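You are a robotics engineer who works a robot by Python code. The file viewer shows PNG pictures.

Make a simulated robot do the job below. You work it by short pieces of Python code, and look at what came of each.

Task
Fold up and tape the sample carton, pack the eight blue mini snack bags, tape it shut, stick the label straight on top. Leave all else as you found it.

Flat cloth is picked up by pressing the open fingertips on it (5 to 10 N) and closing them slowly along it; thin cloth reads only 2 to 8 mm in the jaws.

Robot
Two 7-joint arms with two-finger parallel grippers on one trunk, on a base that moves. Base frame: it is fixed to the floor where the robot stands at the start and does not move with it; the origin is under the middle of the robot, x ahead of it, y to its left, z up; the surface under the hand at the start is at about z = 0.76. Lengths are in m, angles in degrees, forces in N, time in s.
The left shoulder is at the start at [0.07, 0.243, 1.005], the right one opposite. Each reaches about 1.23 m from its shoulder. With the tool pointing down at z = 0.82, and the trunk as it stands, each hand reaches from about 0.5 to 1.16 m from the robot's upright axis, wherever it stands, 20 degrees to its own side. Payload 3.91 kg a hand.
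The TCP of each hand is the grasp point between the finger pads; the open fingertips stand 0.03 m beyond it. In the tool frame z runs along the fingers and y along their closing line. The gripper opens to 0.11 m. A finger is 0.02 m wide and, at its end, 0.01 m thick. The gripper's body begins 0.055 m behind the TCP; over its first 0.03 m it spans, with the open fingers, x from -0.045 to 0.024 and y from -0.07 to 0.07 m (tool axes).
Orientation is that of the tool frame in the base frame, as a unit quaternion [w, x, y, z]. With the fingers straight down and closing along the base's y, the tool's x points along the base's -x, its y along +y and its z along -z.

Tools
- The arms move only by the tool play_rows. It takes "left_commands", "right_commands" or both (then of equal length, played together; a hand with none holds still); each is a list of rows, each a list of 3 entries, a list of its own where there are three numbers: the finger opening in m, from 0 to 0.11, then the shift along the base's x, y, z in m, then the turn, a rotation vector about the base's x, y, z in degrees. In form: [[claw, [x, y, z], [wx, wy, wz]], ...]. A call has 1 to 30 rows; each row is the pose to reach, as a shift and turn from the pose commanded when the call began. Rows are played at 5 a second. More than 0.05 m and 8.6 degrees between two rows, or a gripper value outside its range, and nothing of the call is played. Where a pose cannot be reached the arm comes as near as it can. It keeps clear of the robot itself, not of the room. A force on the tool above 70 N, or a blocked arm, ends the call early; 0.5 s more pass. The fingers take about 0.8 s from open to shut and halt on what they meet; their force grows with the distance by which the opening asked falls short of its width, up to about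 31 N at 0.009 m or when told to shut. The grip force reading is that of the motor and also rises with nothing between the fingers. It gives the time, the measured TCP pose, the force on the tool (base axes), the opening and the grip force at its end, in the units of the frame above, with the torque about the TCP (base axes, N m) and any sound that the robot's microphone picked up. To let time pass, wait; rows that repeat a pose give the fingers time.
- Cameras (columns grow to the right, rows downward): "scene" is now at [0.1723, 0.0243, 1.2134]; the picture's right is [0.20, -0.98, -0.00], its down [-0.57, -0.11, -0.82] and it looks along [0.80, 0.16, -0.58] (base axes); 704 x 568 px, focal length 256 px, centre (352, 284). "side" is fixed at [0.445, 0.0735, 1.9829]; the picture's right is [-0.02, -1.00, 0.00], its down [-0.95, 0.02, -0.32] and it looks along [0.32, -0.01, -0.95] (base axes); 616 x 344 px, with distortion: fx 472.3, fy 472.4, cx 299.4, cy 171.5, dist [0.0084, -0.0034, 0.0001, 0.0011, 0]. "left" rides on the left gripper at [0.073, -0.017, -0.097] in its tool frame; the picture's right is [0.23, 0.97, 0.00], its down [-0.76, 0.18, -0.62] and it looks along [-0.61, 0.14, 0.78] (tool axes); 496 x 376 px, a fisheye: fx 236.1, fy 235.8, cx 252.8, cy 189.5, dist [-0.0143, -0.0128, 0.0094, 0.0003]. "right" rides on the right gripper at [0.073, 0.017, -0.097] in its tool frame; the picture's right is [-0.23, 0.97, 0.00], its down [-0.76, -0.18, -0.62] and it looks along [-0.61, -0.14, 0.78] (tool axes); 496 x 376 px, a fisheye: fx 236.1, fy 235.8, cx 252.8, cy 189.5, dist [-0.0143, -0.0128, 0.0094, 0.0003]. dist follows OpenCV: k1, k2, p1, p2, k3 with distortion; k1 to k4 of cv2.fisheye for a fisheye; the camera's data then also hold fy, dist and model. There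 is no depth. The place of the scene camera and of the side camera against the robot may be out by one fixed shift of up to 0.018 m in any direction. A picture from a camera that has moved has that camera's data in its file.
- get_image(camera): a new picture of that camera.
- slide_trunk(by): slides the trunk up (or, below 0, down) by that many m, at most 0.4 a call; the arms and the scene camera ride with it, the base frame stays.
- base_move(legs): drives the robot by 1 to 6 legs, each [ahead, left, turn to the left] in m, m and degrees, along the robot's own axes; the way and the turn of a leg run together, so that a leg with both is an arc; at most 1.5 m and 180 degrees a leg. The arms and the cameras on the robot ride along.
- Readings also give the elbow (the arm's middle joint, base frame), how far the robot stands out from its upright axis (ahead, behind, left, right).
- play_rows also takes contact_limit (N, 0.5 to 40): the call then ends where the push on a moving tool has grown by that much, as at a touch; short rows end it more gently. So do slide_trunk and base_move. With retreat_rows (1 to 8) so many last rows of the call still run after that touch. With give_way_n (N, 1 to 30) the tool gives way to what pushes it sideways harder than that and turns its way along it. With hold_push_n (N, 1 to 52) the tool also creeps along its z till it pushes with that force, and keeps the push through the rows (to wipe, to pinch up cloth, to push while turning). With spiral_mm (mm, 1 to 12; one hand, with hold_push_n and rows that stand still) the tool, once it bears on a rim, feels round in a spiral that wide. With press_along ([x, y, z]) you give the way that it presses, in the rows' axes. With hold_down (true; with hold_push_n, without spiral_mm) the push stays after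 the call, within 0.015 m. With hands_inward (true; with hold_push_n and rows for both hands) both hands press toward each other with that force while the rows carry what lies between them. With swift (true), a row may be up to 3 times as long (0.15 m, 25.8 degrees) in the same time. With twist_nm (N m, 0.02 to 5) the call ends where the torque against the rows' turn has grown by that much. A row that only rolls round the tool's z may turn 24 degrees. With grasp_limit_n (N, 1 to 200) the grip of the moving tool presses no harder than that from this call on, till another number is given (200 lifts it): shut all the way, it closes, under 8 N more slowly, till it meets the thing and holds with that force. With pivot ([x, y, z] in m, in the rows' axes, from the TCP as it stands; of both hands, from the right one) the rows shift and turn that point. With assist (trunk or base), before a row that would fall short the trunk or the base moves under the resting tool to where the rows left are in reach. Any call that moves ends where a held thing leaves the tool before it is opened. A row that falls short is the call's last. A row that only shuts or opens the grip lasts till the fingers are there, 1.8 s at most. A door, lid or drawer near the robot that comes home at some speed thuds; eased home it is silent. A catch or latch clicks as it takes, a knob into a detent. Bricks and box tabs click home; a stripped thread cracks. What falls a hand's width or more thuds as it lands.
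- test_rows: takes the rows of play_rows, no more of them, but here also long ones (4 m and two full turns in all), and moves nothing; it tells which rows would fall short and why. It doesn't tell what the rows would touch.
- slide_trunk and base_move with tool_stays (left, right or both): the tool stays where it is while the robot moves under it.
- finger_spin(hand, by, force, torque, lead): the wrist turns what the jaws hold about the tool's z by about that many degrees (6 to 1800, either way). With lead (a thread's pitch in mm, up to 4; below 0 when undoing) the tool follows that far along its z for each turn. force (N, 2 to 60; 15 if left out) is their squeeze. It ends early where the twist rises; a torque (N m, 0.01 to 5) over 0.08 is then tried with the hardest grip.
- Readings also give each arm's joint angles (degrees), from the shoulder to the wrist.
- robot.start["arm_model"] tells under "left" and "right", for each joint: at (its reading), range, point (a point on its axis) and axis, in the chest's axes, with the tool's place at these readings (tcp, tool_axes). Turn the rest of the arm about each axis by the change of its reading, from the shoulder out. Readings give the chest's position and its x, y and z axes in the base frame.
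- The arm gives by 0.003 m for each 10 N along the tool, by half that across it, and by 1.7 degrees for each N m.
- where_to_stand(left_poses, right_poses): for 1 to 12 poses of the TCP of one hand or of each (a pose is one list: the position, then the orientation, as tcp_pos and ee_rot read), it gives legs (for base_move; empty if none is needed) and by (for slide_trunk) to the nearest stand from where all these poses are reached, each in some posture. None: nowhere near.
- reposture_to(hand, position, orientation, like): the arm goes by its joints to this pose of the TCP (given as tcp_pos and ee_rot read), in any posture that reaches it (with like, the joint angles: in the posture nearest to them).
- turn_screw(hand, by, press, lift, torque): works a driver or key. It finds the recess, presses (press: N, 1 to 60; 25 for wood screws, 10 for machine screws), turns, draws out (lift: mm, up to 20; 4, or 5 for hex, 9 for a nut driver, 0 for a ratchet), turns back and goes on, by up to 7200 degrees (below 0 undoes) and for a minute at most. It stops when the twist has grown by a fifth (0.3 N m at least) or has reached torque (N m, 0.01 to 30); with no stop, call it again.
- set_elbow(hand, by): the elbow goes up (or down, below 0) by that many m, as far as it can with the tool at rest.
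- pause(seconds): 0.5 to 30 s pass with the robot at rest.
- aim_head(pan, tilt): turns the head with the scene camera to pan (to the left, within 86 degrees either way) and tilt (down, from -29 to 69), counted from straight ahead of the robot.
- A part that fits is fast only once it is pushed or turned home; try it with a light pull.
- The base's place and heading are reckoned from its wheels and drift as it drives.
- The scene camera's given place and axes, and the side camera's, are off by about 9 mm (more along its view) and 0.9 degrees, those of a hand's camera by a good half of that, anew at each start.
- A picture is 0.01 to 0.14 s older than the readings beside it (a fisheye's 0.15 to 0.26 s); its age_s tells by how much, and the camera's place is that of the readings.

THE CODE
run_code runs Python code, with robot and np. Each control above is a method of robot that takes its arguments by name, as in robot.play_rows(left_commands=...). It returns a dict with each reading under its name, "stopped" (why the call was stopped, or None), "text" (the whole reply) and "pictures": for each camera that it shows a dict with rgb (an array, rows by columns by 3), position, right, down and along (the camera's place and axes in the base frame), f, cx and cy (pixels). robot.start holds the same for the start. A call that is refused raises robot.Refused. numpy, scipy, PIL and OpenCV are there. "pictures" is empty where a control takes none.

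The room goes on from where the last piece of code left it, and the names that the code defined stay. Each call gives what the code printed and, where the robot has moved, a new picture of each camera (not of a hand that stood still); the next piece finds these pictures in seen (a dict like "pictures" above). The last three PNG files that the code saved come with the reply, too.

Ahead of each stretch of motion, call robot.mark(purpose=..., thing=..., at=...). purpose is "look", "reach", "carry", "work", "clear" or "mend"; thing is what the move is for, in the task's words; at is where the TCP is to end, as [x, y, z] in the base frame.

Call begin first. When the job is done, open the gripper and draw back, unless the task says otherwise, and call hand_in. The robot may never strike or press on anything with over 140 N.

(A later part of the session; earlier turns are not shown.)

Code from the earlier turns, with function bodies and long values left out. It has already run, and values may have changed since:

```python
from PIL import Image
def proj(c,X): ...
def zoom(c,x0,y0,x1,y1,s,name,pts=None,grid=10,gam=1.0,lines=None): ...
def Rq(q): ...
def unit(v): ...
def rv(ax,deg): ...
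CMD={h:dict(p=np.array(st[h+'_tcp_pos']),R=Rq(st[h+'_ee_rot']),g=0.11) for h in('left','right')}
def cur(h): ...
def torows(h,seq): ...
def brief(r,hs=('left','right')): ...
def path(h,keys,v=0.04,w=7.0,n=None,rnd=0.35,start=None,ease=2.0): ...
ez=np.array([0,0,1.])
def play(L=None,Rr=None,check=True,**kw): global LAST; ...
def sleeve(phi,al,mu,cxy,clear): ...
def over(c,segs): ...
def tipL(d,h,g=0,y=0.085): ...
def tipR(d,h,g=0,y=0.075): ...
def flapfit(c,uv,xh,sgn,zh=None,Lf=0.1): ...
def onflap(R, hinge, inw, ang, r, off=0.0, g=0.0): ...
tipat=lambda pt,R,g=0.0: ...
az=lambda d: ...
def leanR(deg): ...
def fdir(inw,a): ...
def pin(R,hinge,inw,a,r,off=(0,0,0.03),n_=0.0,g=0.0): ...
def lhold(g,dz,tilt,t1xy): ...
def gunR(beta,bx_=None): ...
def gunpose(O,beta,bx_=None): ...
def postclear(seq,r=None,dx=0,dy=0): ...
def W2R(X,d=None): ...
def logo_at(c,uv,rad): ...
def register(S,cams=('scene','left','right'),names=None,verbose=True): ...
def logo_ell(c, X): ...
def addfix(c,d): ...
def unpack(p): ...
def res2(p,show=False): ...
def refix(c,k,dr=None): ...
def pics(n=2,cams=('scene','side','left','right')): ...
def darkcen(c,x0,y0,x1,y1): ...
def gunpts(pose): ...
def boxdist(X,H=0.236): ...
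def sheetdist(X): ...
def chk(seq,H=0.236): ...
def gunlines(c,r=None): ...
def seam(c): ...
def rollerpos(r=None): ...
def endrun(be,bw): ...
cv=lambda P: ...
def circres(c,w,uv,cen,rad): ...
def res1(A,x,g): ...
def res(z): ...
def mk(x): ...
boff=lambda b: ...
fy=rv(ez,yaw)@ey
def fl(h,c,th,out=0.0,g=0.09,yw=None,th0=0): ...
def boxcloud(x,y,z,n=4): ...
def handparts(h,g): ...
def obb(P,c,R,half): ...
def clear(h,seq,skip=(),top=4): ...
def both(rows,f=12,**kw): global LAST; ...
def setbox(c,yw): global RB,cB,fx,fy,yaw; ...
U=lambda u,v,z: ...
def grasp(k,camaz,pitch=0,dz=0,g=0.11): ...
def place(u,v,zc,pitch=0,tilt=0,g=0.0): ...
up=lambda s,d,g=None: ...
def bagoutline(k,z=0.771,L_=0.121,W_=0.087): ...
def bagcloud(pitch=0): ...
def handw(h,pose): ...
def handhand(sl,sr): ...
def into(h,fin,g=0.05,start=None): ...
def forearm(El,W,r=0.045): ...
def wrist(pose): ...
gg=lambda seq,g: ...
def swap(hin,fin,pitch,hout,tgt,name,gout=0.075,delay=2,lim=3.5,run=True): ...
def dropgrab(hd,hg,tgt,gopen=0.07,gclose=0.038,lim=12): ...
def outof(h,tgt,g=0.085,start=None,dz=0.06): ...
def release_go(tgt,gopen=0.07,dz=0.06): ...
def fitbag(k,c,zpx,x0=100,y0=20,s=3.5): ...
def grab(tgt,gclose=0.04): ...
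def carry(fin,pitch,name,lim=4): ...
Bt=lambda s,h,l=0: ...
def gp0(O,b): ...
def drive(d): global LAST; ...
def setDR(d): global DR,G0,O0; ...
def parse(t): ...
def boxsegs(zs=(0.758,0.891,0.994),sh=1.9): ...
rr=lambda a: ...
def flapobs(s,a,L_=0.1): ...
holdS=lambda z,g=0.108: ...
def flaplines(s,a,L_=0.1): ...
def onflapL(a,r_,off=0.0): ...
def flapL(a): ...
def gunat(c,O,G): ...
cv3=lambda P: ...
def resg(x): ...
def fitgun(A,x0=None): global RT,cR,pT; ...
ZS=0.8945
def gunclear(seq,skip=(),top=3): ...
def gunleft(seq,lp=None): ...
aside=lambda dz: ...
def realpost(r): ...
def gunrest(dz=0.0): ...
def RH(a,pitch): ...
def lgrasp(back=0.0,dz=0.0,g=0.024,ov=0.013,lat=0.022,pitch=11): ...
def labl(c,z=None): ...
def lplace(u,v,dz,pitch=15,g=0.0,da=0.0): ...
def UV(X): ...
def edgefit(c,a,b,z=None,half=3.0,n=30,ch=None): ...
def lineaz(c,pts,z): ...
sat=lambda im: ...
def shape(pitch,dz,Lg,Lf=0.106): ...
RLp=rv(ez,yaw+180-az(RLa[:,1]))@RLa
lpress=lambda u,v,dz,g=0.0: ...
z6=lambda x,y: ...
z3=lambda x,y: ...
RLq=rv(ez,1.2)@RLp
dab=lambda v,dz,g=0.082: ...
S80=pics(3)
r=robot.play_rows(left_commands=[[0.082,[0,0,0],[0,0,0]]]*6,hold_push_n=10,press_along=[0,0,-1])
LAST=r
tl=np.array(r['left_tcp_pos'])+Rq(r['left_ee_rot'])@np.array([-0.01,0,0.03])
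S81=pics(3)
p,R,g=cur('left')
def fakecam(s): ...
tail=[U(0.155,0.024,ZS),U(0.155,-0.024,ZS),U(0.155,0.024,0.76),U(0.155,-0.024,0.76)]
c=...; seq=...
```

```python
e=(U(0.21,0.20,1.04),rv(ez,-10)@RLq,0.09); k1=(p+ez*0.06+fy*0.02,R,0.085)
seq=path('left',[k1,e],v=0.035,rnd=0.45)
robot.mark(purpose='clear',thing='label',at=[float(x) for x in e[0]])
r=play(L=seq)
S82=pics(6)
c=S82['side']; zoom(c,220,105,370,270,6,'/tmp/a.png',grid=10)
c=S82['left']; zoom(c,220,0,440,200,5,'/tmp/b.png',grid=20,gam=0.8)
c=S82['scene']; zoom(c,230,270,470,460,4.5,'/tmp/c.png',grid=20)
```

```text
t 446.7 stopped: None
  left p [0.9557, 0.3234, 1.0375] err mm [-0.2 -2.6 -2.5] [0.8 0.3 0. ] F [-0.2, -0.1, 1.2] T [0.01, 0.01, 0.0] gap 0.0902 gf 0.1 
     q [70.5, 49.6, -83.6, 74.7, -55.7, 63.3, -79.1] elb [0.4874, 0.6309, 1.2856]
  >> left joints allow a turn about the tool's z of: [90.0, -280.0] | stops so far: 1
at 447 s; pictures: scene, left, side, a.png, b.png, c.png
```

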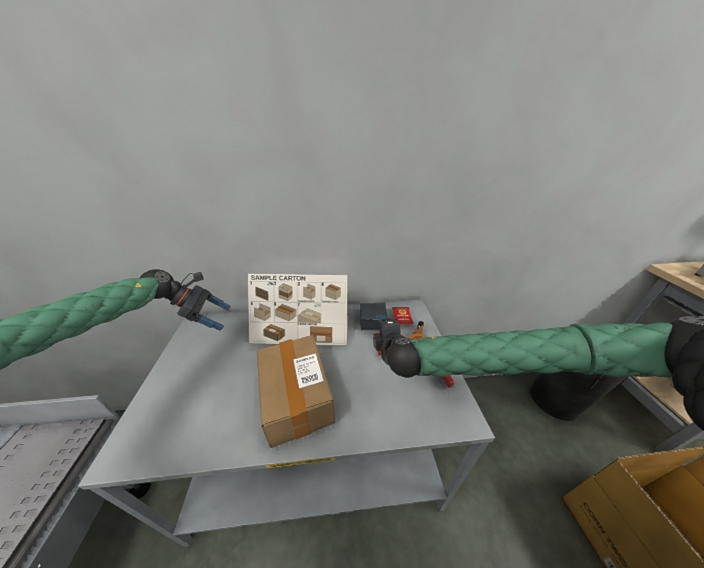

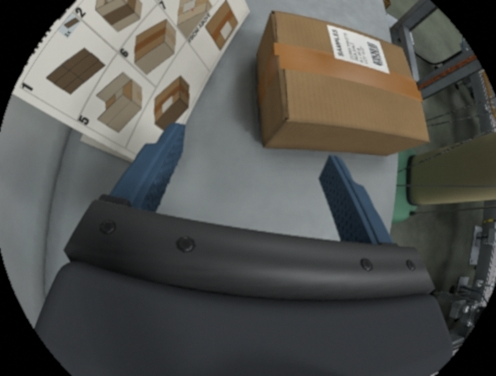

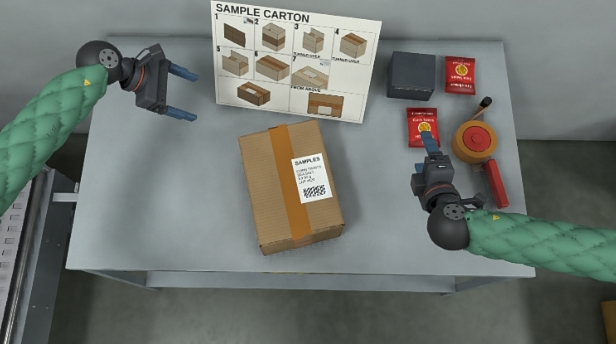

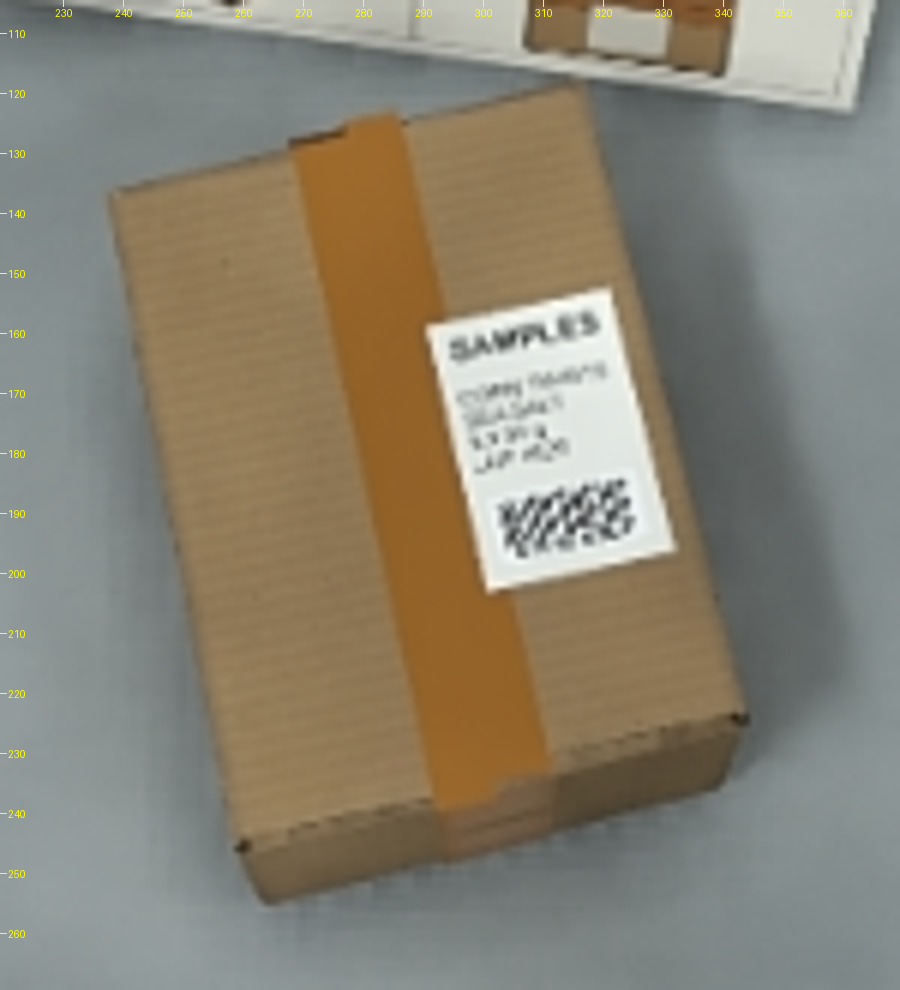

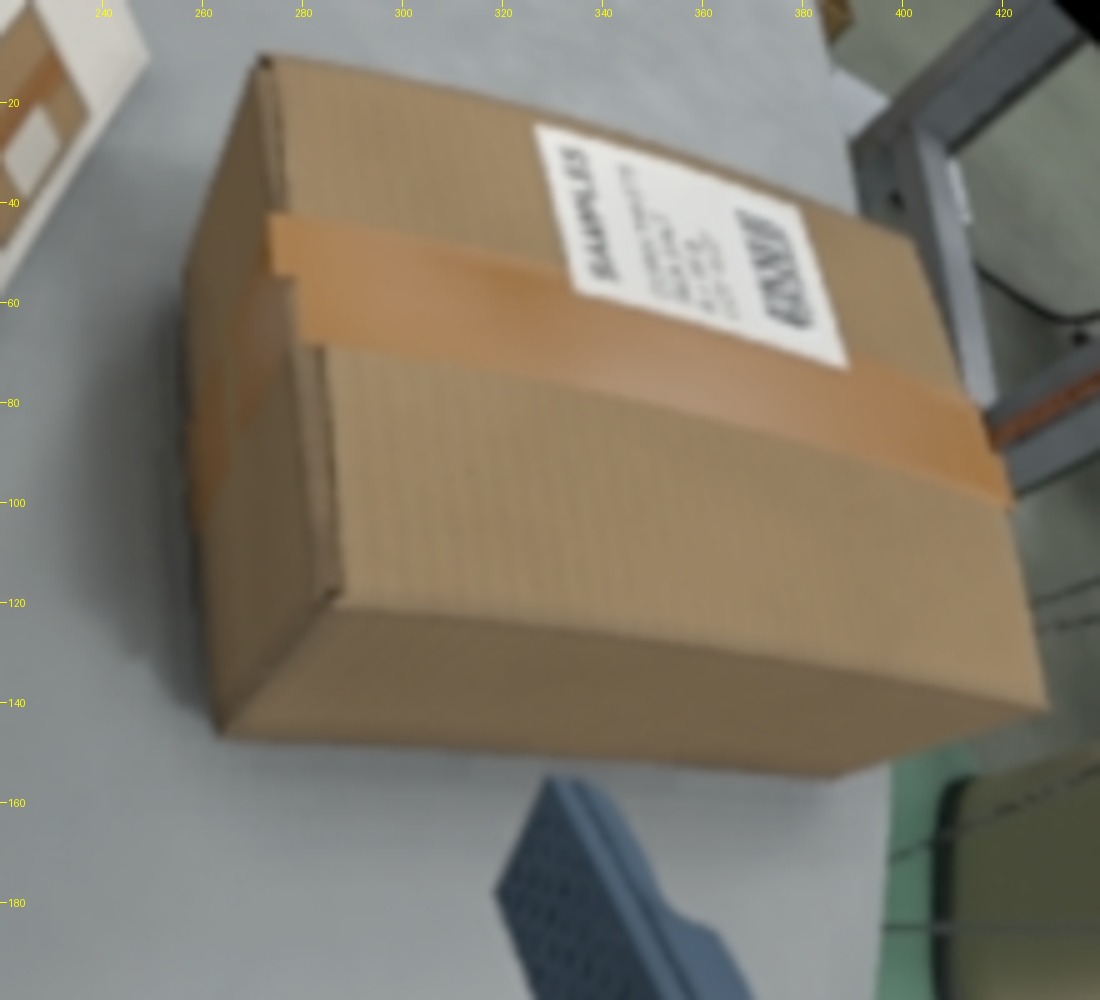

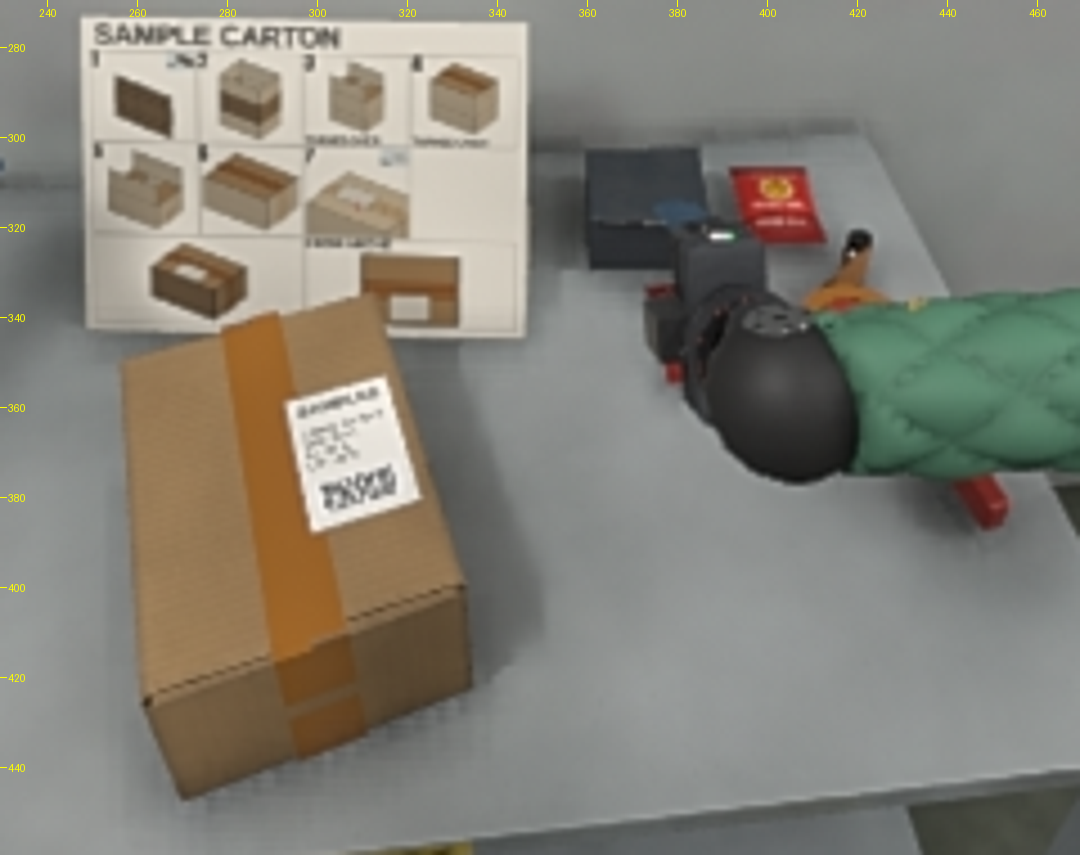

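```python
cs=S82['side']; zz=lambda x,y:(220+x/6-0.5,105+y/6-0.5)
for nm,a,b,ch in(('label left',zz(426,325),zz(487,593),None),('label right',zz(611,289),zz(677,550),None),('label far',zz(426,325),zz(611,289),None),('label near',zz(487,593),zz(677,550),None),
  ('box right',zz(583,87),zz(748,718),sat),('box left',zz(108,192),zz(236,846),sat),('tape left',zz(293,150),zz(434,805),sat)):
    print(nm,lineaz(cs,edgefit(cs,a,b,half=2,ch=ch),ZS))
a=robot.start['pictures']['side']['rgb']; b=cs['rgb']
Image.fromarray(np.vstack([a,b])).resize((1232,1376),Image.BICUBIC).save('/tmp/a.png')
m=((a.astype(float)+b)/2).astype(np.uint8); zoom(m,200,0,540,230,3.5,'/tmp/b.png',grid=50)
```

```text
label left (np.float64(1.08), array([ 0.004 , -0.0154,  0.    ]))
label right (np.float64(1.2), array([ 0.0053, -0.0918,  0.    ]))
label far (np.float64(1.26), array([ 0.0625, -0.0527,  0.    ]))
label near (np.float64(1.16), array([-0.0519, -0.0548,  0.    ]))
box right (np.float64(1.2), array([ 0.0118, -0.1029,  0.    ]))
box left (np.float64(1.15), array([0.0031, 0.1019, 0.    ]))
tape left (np.float64(1.19), array([0.005 , 0.0231, 0.    ]))
at 447 s; pictures: a.png, b.png
```

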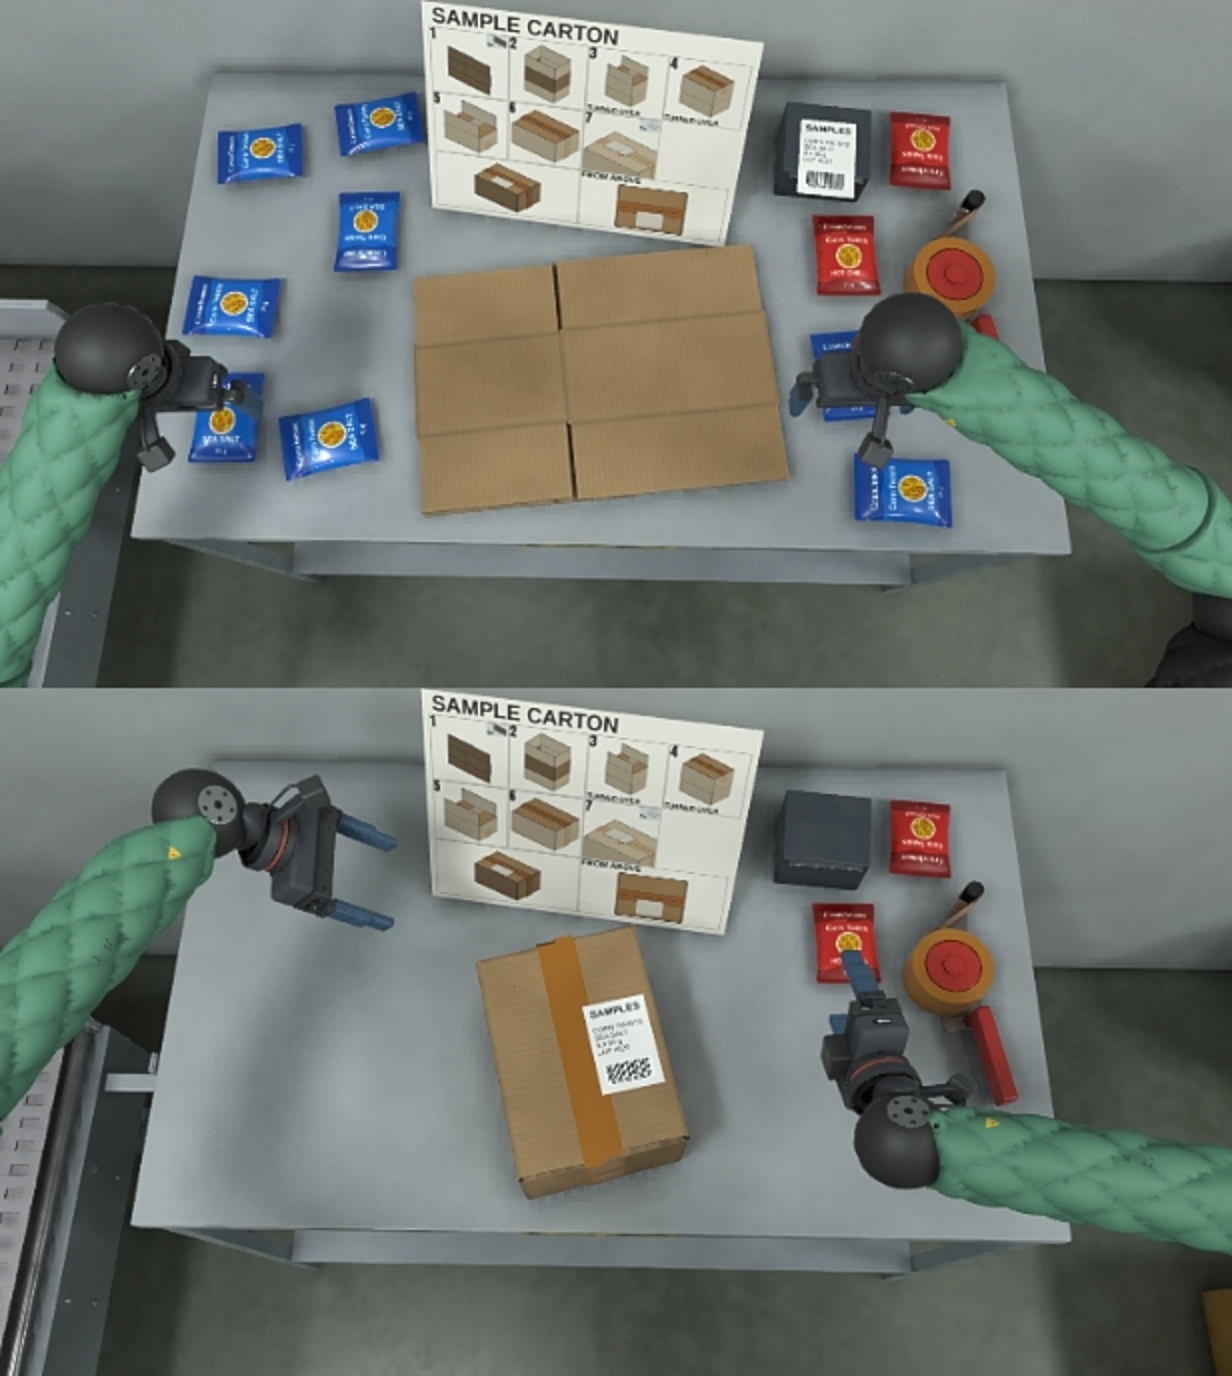

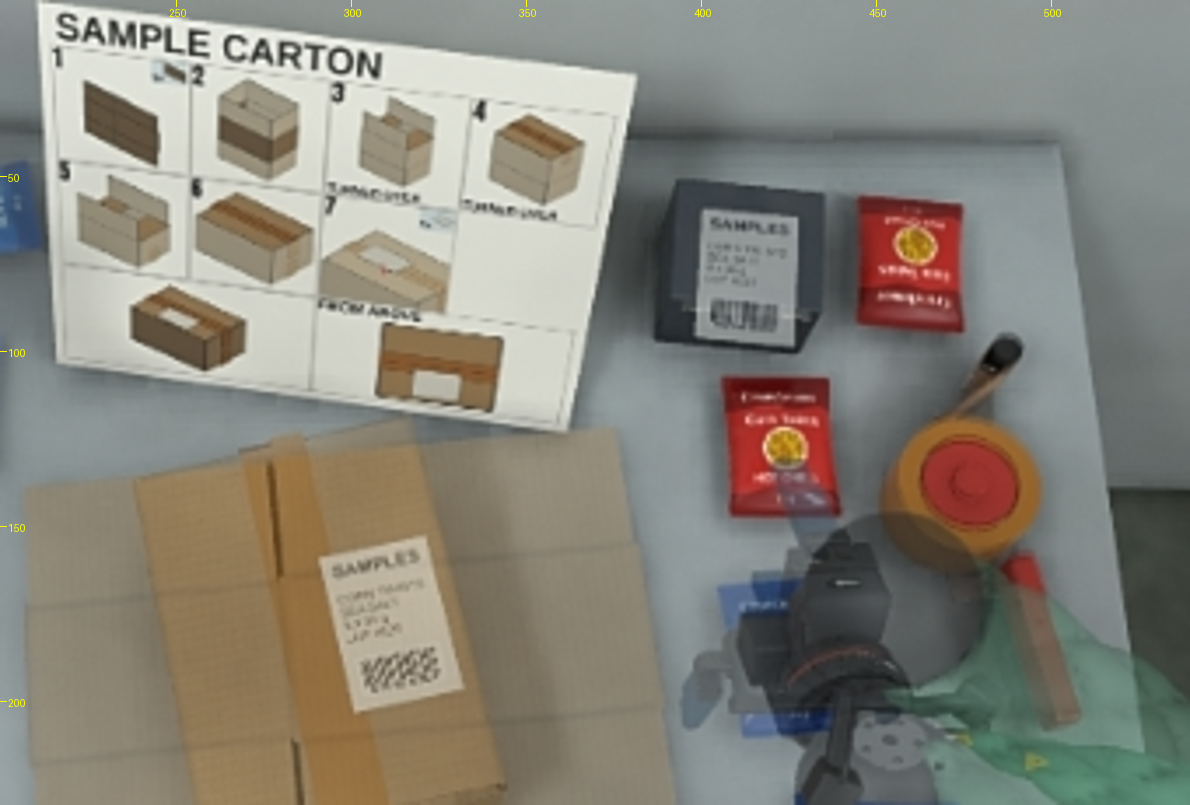

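Request:
hand_in()

```text
Handed in.
```

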